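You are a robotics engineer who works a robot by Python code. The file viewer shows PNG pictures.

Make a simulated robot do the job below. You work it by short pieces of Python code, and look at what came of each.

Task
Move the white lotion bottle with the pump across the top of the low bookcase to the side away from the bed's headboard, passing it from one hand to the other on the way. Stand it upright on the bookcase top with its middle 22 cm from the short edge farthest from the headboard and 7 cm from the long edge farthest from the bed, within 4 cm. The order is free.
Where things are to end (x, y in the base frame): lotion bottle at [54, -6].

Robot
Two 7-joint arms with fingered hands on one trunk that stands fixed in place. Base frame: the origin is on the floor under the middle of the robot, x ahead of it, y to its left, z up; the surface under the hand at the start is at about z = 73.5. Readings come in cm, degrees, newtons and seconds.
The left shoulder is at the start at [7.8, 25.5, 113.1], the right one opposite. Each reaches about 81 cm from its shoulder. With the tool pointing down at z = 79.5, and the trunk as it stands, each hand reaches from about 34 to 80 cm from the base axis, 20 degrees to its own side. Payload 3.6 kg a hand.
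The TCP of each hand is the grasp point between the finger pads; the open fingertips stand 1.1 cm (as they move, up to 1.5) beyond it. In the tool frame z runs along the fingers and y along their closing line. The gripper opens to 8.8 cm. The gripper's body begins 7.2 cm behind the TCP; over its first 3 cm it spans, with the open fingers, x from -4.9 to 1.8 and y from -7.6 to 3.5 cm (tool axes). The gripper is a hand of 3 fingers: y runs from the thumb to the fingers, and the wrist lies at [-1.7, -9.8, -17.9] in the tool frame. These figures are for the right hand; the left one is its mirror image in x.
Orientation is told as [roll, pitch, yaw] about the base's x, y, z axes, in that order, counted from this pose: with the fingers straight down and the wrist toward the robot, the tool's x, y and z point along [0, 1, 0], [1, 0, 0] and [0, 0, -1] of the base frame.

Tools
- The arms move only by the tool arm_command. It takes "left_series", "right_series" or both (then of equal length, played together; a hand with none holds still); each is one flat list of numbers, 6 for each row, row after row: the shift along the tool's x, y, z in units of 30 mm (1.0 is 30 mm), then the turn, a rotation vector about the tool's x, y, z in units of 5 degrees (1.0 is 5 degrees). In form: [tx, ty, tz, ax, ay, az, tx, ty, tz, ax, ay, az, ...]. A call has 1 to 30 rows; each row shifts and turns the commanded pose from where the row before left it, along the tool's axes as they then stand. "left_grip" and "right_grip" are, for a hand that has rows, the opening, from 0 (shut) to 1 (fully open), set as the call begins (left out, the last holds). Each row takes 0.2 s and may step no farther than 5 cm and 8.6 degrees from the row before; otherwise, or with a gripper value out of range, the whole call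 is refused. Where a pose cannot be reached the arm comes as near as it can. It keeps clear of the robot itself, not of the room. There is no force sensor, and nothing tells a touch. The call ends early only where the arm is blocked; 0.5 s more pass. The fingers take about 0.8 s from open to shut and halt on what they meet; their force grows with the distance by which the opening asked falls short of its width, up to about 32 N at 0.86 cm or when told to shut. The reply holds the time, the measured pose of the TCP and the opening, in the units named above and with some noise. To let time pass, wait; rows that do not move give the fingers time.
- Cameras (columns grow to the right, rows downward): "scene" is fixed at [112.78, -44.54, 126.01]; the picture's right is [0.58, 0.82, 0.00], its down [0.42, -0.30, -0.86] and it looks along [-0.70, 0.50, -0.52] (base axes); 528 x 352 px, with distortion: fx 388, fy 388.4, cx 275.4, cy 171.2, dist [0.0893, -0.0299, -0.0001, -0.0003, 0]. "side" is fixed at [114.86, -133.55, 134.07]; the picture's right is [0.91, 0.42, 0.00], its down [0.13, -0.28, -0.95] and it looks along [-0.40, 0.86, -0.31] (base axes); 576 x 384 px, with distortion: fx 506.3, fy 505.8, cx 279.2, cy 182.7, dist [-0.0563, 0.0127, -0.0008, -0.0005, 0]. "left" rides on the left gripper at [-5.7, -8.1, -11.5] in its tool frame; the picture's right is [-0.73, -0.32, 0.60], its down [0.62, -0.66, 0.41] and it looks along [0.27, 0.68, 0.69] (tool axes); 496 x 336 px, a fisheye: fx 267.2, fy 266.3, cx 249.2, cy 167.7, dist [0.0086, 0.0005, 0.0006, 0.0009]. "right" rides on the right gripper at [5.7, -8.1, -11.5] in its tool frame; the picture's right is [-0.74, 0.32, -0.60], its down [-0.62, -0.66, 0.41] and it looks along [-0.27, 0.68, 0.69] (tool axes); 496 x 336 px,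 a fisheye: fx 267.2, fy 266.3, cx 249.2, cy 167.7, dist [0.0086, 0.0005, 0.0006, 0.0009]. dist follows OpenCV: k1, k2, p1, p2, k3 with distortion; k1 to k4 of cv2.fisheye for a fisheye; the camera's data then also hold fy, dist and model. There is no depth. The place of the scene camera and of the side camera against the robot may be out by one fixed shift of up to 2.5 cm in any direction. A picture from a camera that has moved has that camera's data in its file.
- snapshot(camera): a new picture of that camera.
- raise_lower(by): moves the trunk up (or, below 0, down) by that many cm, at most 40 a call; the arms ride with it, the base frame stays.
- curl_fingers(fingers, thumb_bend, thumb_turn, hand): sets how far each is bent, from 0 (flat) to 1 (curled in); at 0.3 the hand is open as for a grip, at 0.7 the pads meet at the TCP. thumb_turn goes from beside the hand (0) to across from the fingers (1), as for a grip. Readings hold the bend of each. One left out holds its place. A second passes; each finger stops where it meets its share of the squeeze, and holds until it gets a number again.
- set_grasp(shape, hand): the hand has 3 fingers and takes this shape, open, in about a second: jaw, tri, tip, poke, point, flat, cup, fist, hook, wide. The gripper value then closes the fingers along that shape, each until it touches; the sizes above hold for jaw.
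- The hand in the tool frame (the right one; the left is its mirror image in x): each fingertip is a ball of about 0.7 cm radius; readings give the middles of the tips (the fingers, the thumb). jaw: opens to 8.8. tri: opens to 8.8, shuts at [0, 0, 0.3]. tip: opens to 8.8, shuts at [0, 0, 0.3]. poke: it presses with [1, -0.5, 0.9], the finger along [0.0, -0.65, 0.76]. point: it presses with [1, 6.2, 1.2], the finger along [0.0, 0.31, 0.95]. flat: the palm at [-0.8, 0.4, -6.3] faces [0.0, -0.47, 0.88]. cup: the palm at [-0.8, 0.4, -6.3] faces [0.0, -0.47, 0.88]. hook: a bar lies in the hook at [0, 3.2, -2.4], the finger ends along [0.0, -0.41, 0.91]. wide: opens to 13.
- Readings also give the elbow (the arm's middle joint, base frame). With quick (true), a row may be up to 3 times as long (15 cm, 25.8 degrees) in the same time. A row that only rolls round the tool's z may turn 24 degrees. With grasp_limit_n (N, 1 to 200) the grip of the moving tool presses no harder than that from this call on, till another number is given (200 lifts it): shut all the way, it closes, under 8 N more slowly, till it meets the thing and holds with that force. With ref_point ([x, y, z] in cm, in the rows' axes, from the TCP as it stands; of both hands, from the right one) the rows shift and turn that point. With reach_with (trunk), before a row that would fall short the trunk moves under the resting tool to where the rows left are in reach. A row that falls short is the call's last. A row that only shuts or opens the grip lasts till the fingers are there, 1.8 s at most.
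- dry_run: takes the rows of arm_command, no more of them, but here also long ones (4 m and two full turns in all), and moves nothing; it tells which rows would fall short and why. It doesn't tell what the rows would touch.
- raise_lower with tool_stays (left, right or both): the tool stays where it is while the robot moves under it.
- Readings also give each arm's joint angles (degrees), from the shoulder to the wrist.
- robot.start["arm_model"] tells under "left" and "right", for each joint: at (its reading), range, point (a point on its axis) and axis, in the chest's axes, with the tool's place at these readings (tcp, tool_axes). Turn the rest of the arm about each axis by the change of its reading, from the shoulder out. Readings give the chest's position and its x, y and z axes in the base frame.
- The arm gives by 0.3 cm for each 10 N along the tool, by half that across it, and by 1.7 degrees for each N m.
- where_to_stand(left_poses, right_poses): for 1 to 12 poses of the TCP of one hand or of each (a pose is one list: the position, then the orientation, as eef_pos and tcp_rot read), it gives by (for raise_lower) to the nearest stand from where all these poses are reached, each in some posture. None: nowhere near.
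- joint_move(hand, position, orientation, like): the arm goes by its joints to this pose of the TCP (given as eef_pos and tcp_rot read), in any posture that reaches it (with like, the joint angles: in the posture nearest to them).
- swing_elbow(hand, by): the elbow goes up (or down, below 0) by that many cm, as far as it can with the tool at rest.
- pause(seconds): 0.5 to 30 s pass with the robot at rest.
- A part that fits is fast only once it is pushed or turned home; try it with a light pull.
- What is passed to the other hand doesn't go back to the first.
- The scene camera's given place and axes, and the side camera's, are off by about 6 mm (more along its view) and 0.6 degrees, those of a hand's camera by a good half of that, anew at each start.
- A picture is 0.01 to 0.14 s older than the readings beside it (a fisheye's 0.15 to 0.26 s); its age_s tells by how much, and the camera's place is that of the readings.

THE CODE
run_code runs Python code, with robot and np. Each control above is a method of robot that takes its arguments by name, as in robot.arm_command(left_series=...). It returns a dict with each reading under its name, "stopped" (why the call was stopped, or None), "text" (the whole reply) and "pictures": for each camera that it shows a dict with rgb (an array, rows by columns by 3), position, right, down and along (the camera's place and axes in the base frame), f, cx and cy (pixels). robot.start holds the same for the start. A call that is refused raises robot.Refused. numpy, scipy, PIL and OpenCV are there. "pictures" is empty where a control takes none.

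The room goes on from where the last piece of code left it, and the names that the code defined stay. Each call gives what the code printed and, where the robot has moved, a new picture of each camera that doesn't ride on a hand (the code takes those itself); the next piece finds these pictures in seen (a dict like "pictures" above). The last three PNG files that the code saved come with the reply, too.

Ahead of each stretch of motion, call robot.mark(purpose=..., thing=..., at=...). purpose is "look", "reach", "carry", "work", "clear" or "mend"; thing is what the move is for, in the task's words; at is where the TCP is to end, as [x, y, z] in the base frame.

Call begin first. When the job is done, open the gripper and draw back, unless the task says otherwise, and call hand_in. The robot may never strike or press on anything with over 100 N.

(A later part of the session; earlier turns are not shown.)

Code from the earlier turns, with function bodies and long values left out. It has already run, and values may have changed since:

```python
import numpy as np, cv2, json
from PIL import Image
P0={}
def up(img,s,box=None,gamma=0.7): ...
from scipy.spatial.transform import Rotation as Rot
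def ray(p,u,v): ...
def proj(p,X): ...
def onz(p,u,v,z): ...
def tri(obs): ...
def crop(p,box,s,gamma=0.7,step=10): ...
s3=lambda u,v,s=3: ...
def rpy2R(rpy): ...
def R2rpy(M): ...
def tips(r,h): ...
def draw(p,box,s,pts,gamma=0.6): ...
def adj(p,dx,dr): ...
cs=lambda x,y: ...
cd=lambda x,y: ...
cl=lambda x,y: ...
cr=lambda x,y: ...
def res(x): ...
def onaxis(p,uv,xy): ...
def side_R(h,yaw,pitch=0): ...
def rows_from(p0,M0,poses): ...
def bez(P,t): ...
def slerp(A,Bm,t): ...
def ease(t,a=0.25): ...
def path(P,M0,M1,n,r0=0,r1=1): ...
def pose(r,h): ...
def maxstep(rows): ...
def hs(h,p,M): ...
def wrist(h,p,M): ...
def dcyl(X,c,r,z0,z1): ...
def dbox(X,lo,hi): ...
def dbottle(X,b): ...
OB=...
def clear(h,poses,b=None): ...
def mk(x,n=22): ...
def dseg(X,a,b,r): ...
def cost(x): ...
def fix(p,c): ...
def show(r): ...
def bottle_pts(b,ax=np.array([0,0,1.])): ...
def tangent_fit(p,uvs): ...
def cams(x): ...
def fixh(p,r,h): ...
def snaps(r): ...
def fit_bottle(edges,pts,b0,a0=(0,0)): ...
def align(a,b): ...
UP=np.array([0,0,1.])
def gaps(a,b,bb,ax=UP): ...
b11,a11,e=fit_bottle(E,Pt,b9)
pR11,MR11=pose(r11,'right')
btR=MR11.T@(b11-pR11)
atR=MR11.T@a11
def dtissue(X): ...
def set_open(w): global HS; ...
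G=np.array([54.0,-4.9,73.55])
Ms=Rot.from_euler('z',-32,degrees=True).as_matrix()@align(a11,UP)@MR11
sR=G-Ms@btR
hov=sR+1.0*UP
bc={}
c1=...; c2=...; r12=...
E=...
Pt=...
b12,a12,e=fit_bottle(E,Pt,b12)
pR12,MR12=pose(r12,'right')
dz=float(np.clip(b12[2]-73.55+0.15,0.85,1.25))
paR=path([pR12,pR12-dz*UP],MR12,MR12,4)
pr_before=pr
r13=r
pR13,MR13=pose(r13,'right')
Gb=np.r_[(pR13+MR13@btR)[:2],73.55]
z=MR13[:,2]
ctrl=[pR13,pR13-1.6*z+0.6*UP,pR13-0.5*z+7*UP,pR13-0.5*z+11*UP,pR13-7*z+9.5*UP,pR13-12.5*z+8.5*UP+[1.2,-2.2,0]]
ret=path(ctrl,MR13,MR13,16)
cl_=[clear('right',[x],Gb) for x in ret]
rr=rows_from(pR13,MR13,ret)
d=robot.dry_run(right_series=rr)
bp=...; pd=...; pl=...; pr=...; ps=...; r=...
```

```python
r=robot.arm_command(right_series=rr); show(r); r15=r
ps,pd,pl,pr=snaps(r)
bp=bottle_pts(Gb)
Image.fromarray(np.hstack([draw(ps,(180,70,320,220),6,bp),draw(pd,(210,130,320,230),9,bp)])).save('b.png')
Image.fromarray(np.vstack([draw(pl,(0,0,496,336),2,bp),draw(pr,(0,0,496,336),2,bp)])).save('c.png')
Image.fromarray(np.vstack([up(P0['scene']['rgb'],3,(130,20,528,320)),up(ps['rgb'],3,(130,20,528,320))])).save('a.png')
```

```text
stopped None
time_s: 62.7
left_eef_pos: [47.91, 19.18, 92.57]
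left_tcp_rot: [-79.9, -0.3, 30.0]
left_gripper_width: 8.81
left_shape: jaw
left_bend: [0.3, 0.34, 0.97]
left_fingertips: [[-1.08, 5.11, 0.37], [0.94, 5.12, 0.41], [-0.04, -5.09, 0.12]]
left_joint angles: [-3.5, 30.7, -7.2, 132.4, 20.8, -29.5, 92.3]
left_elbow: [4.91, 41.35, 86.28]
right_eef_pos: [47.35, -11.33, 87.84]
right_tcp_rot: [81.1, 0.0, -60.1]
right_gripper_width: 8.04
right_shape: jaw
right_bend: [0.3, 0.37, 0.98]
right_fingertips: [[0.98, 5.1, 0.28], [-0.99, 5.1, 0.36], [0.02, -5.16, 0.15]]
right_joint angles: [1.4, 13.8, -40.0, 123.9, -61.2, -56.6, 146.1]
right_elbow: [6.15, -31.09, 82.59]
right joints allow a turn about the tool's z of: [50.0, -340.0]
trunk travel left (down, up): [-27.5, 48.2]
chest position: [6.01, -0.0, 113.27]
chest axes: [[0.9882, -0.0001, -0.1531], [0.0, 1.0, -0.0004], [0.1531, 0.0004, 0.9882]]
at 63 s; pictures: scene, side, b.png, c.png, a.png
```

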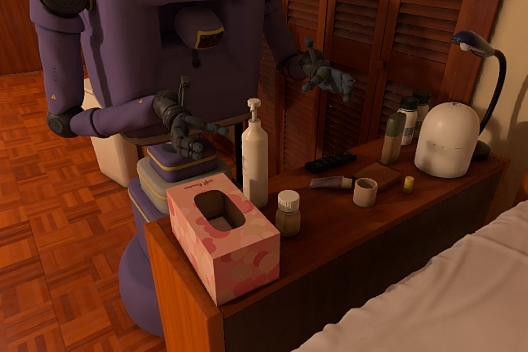

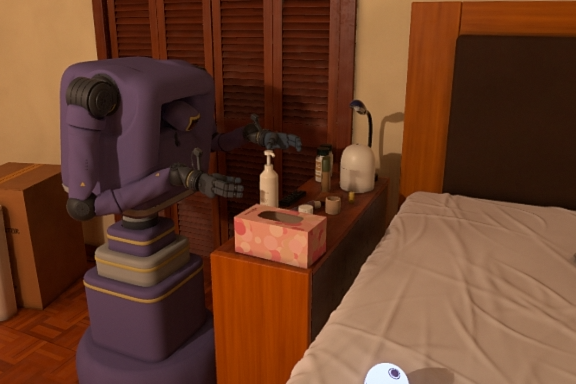

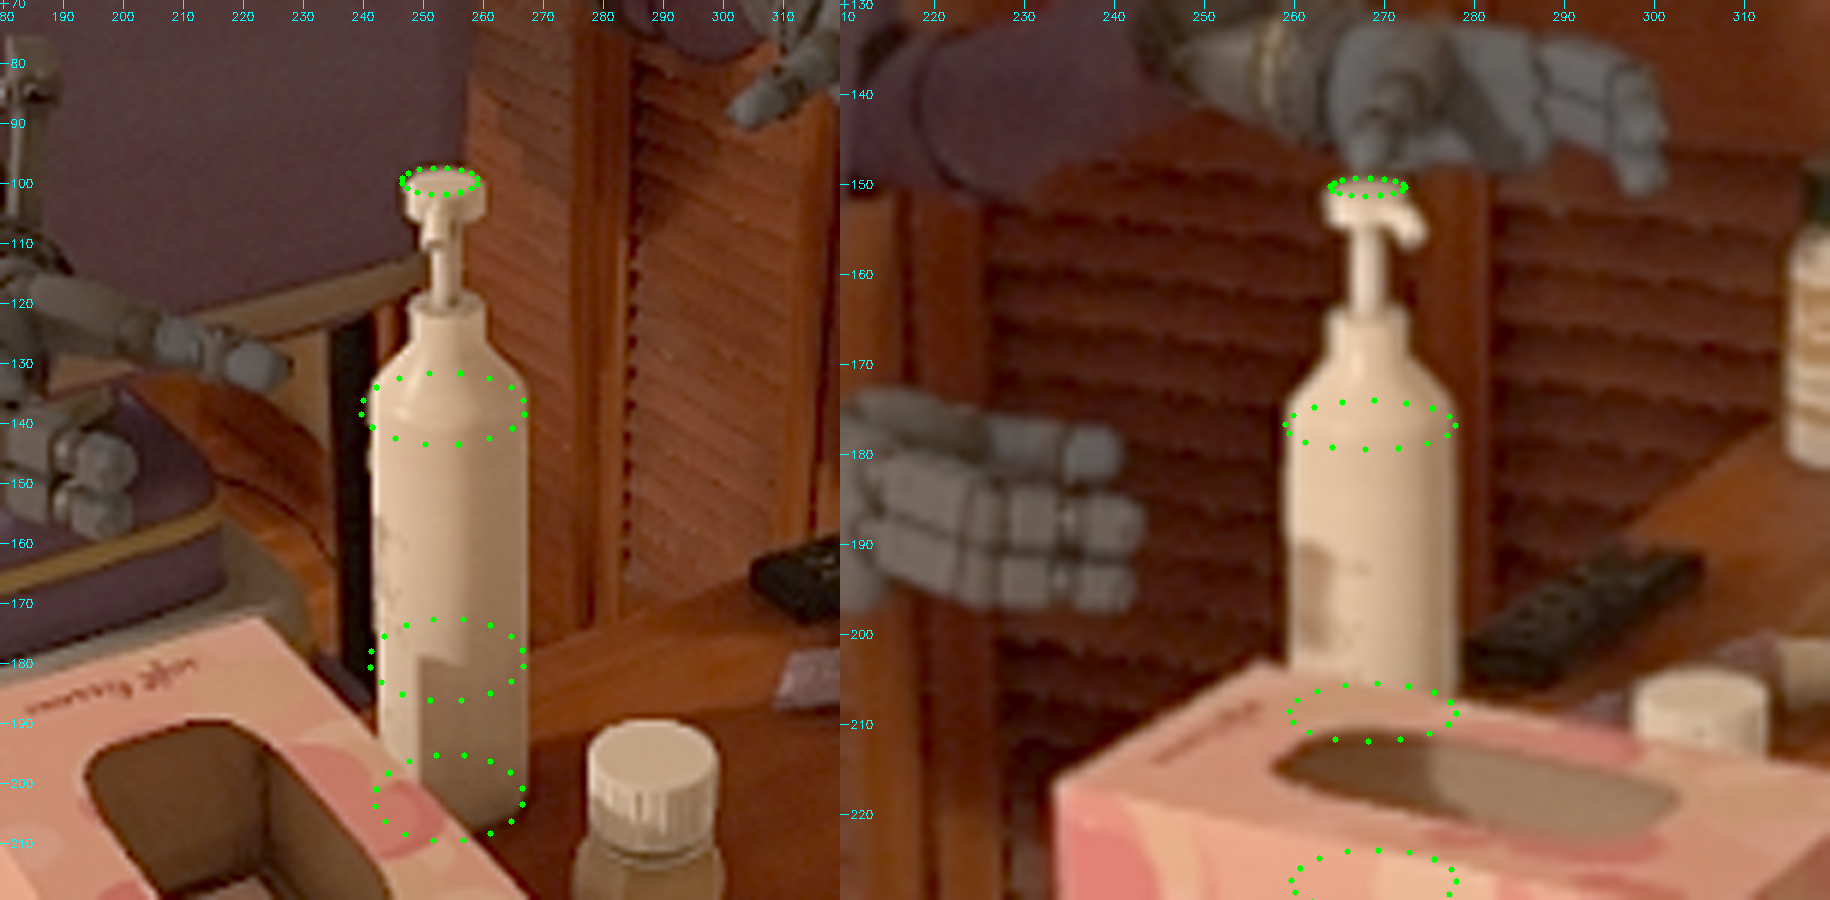

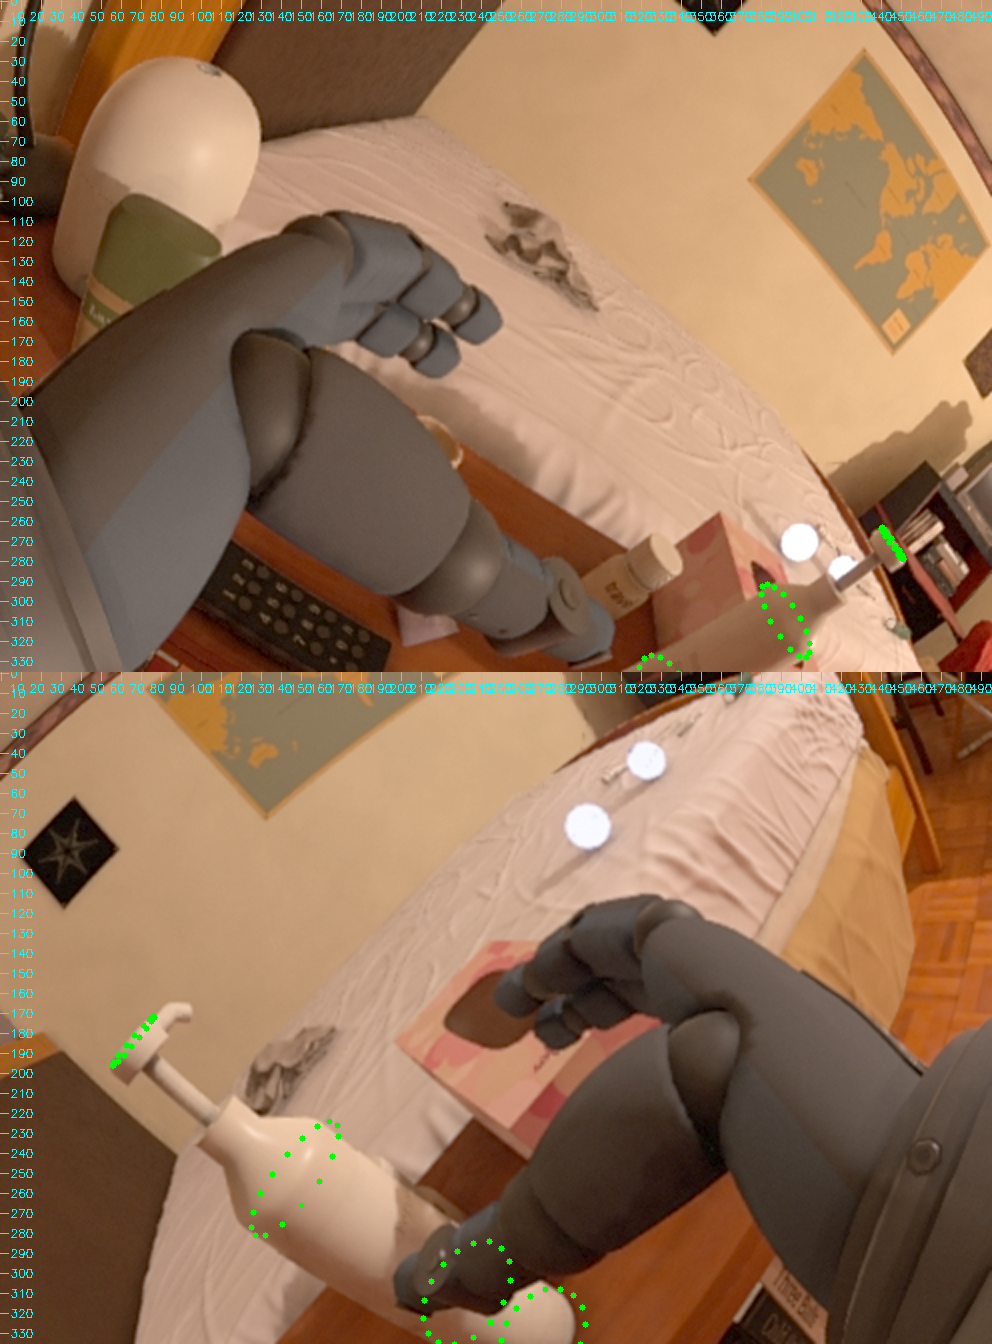

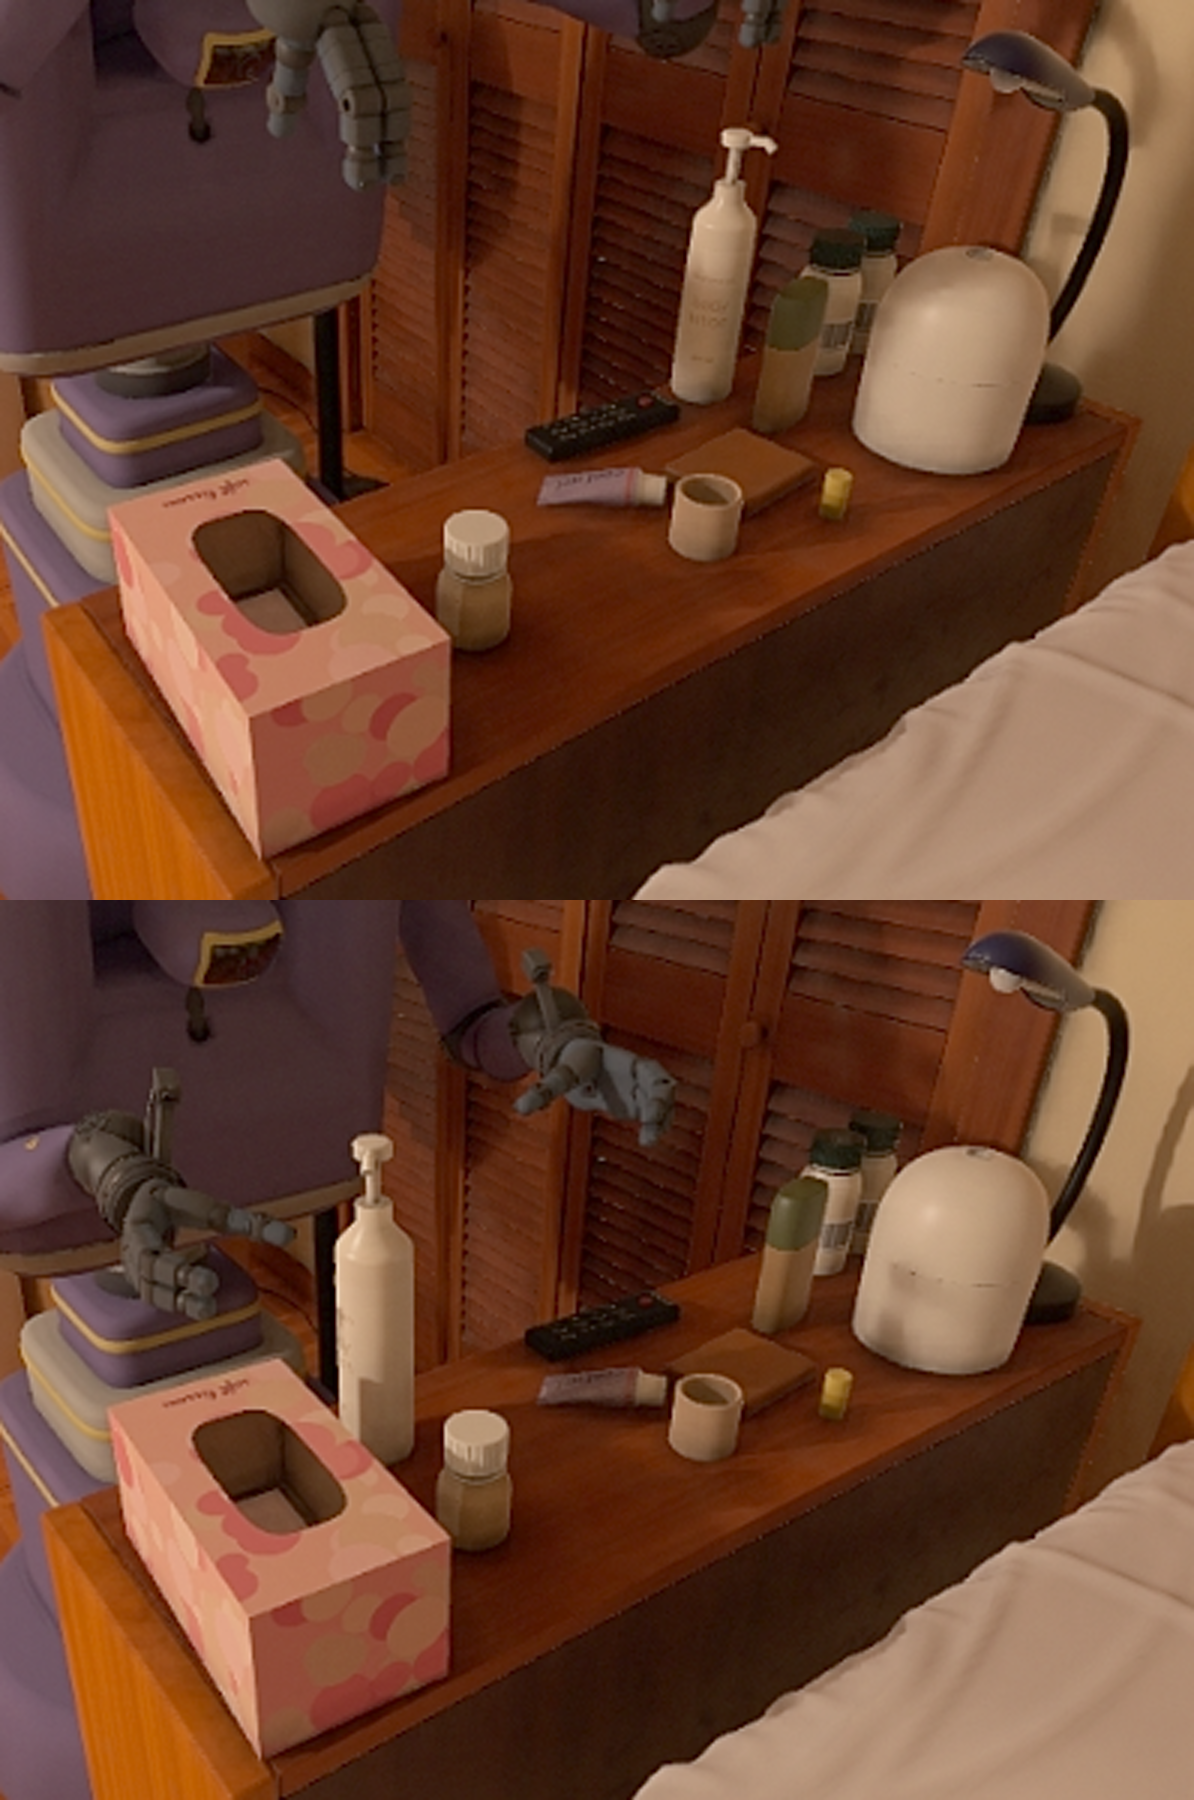

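Request:
hand_in()

```text
Handed in.
```

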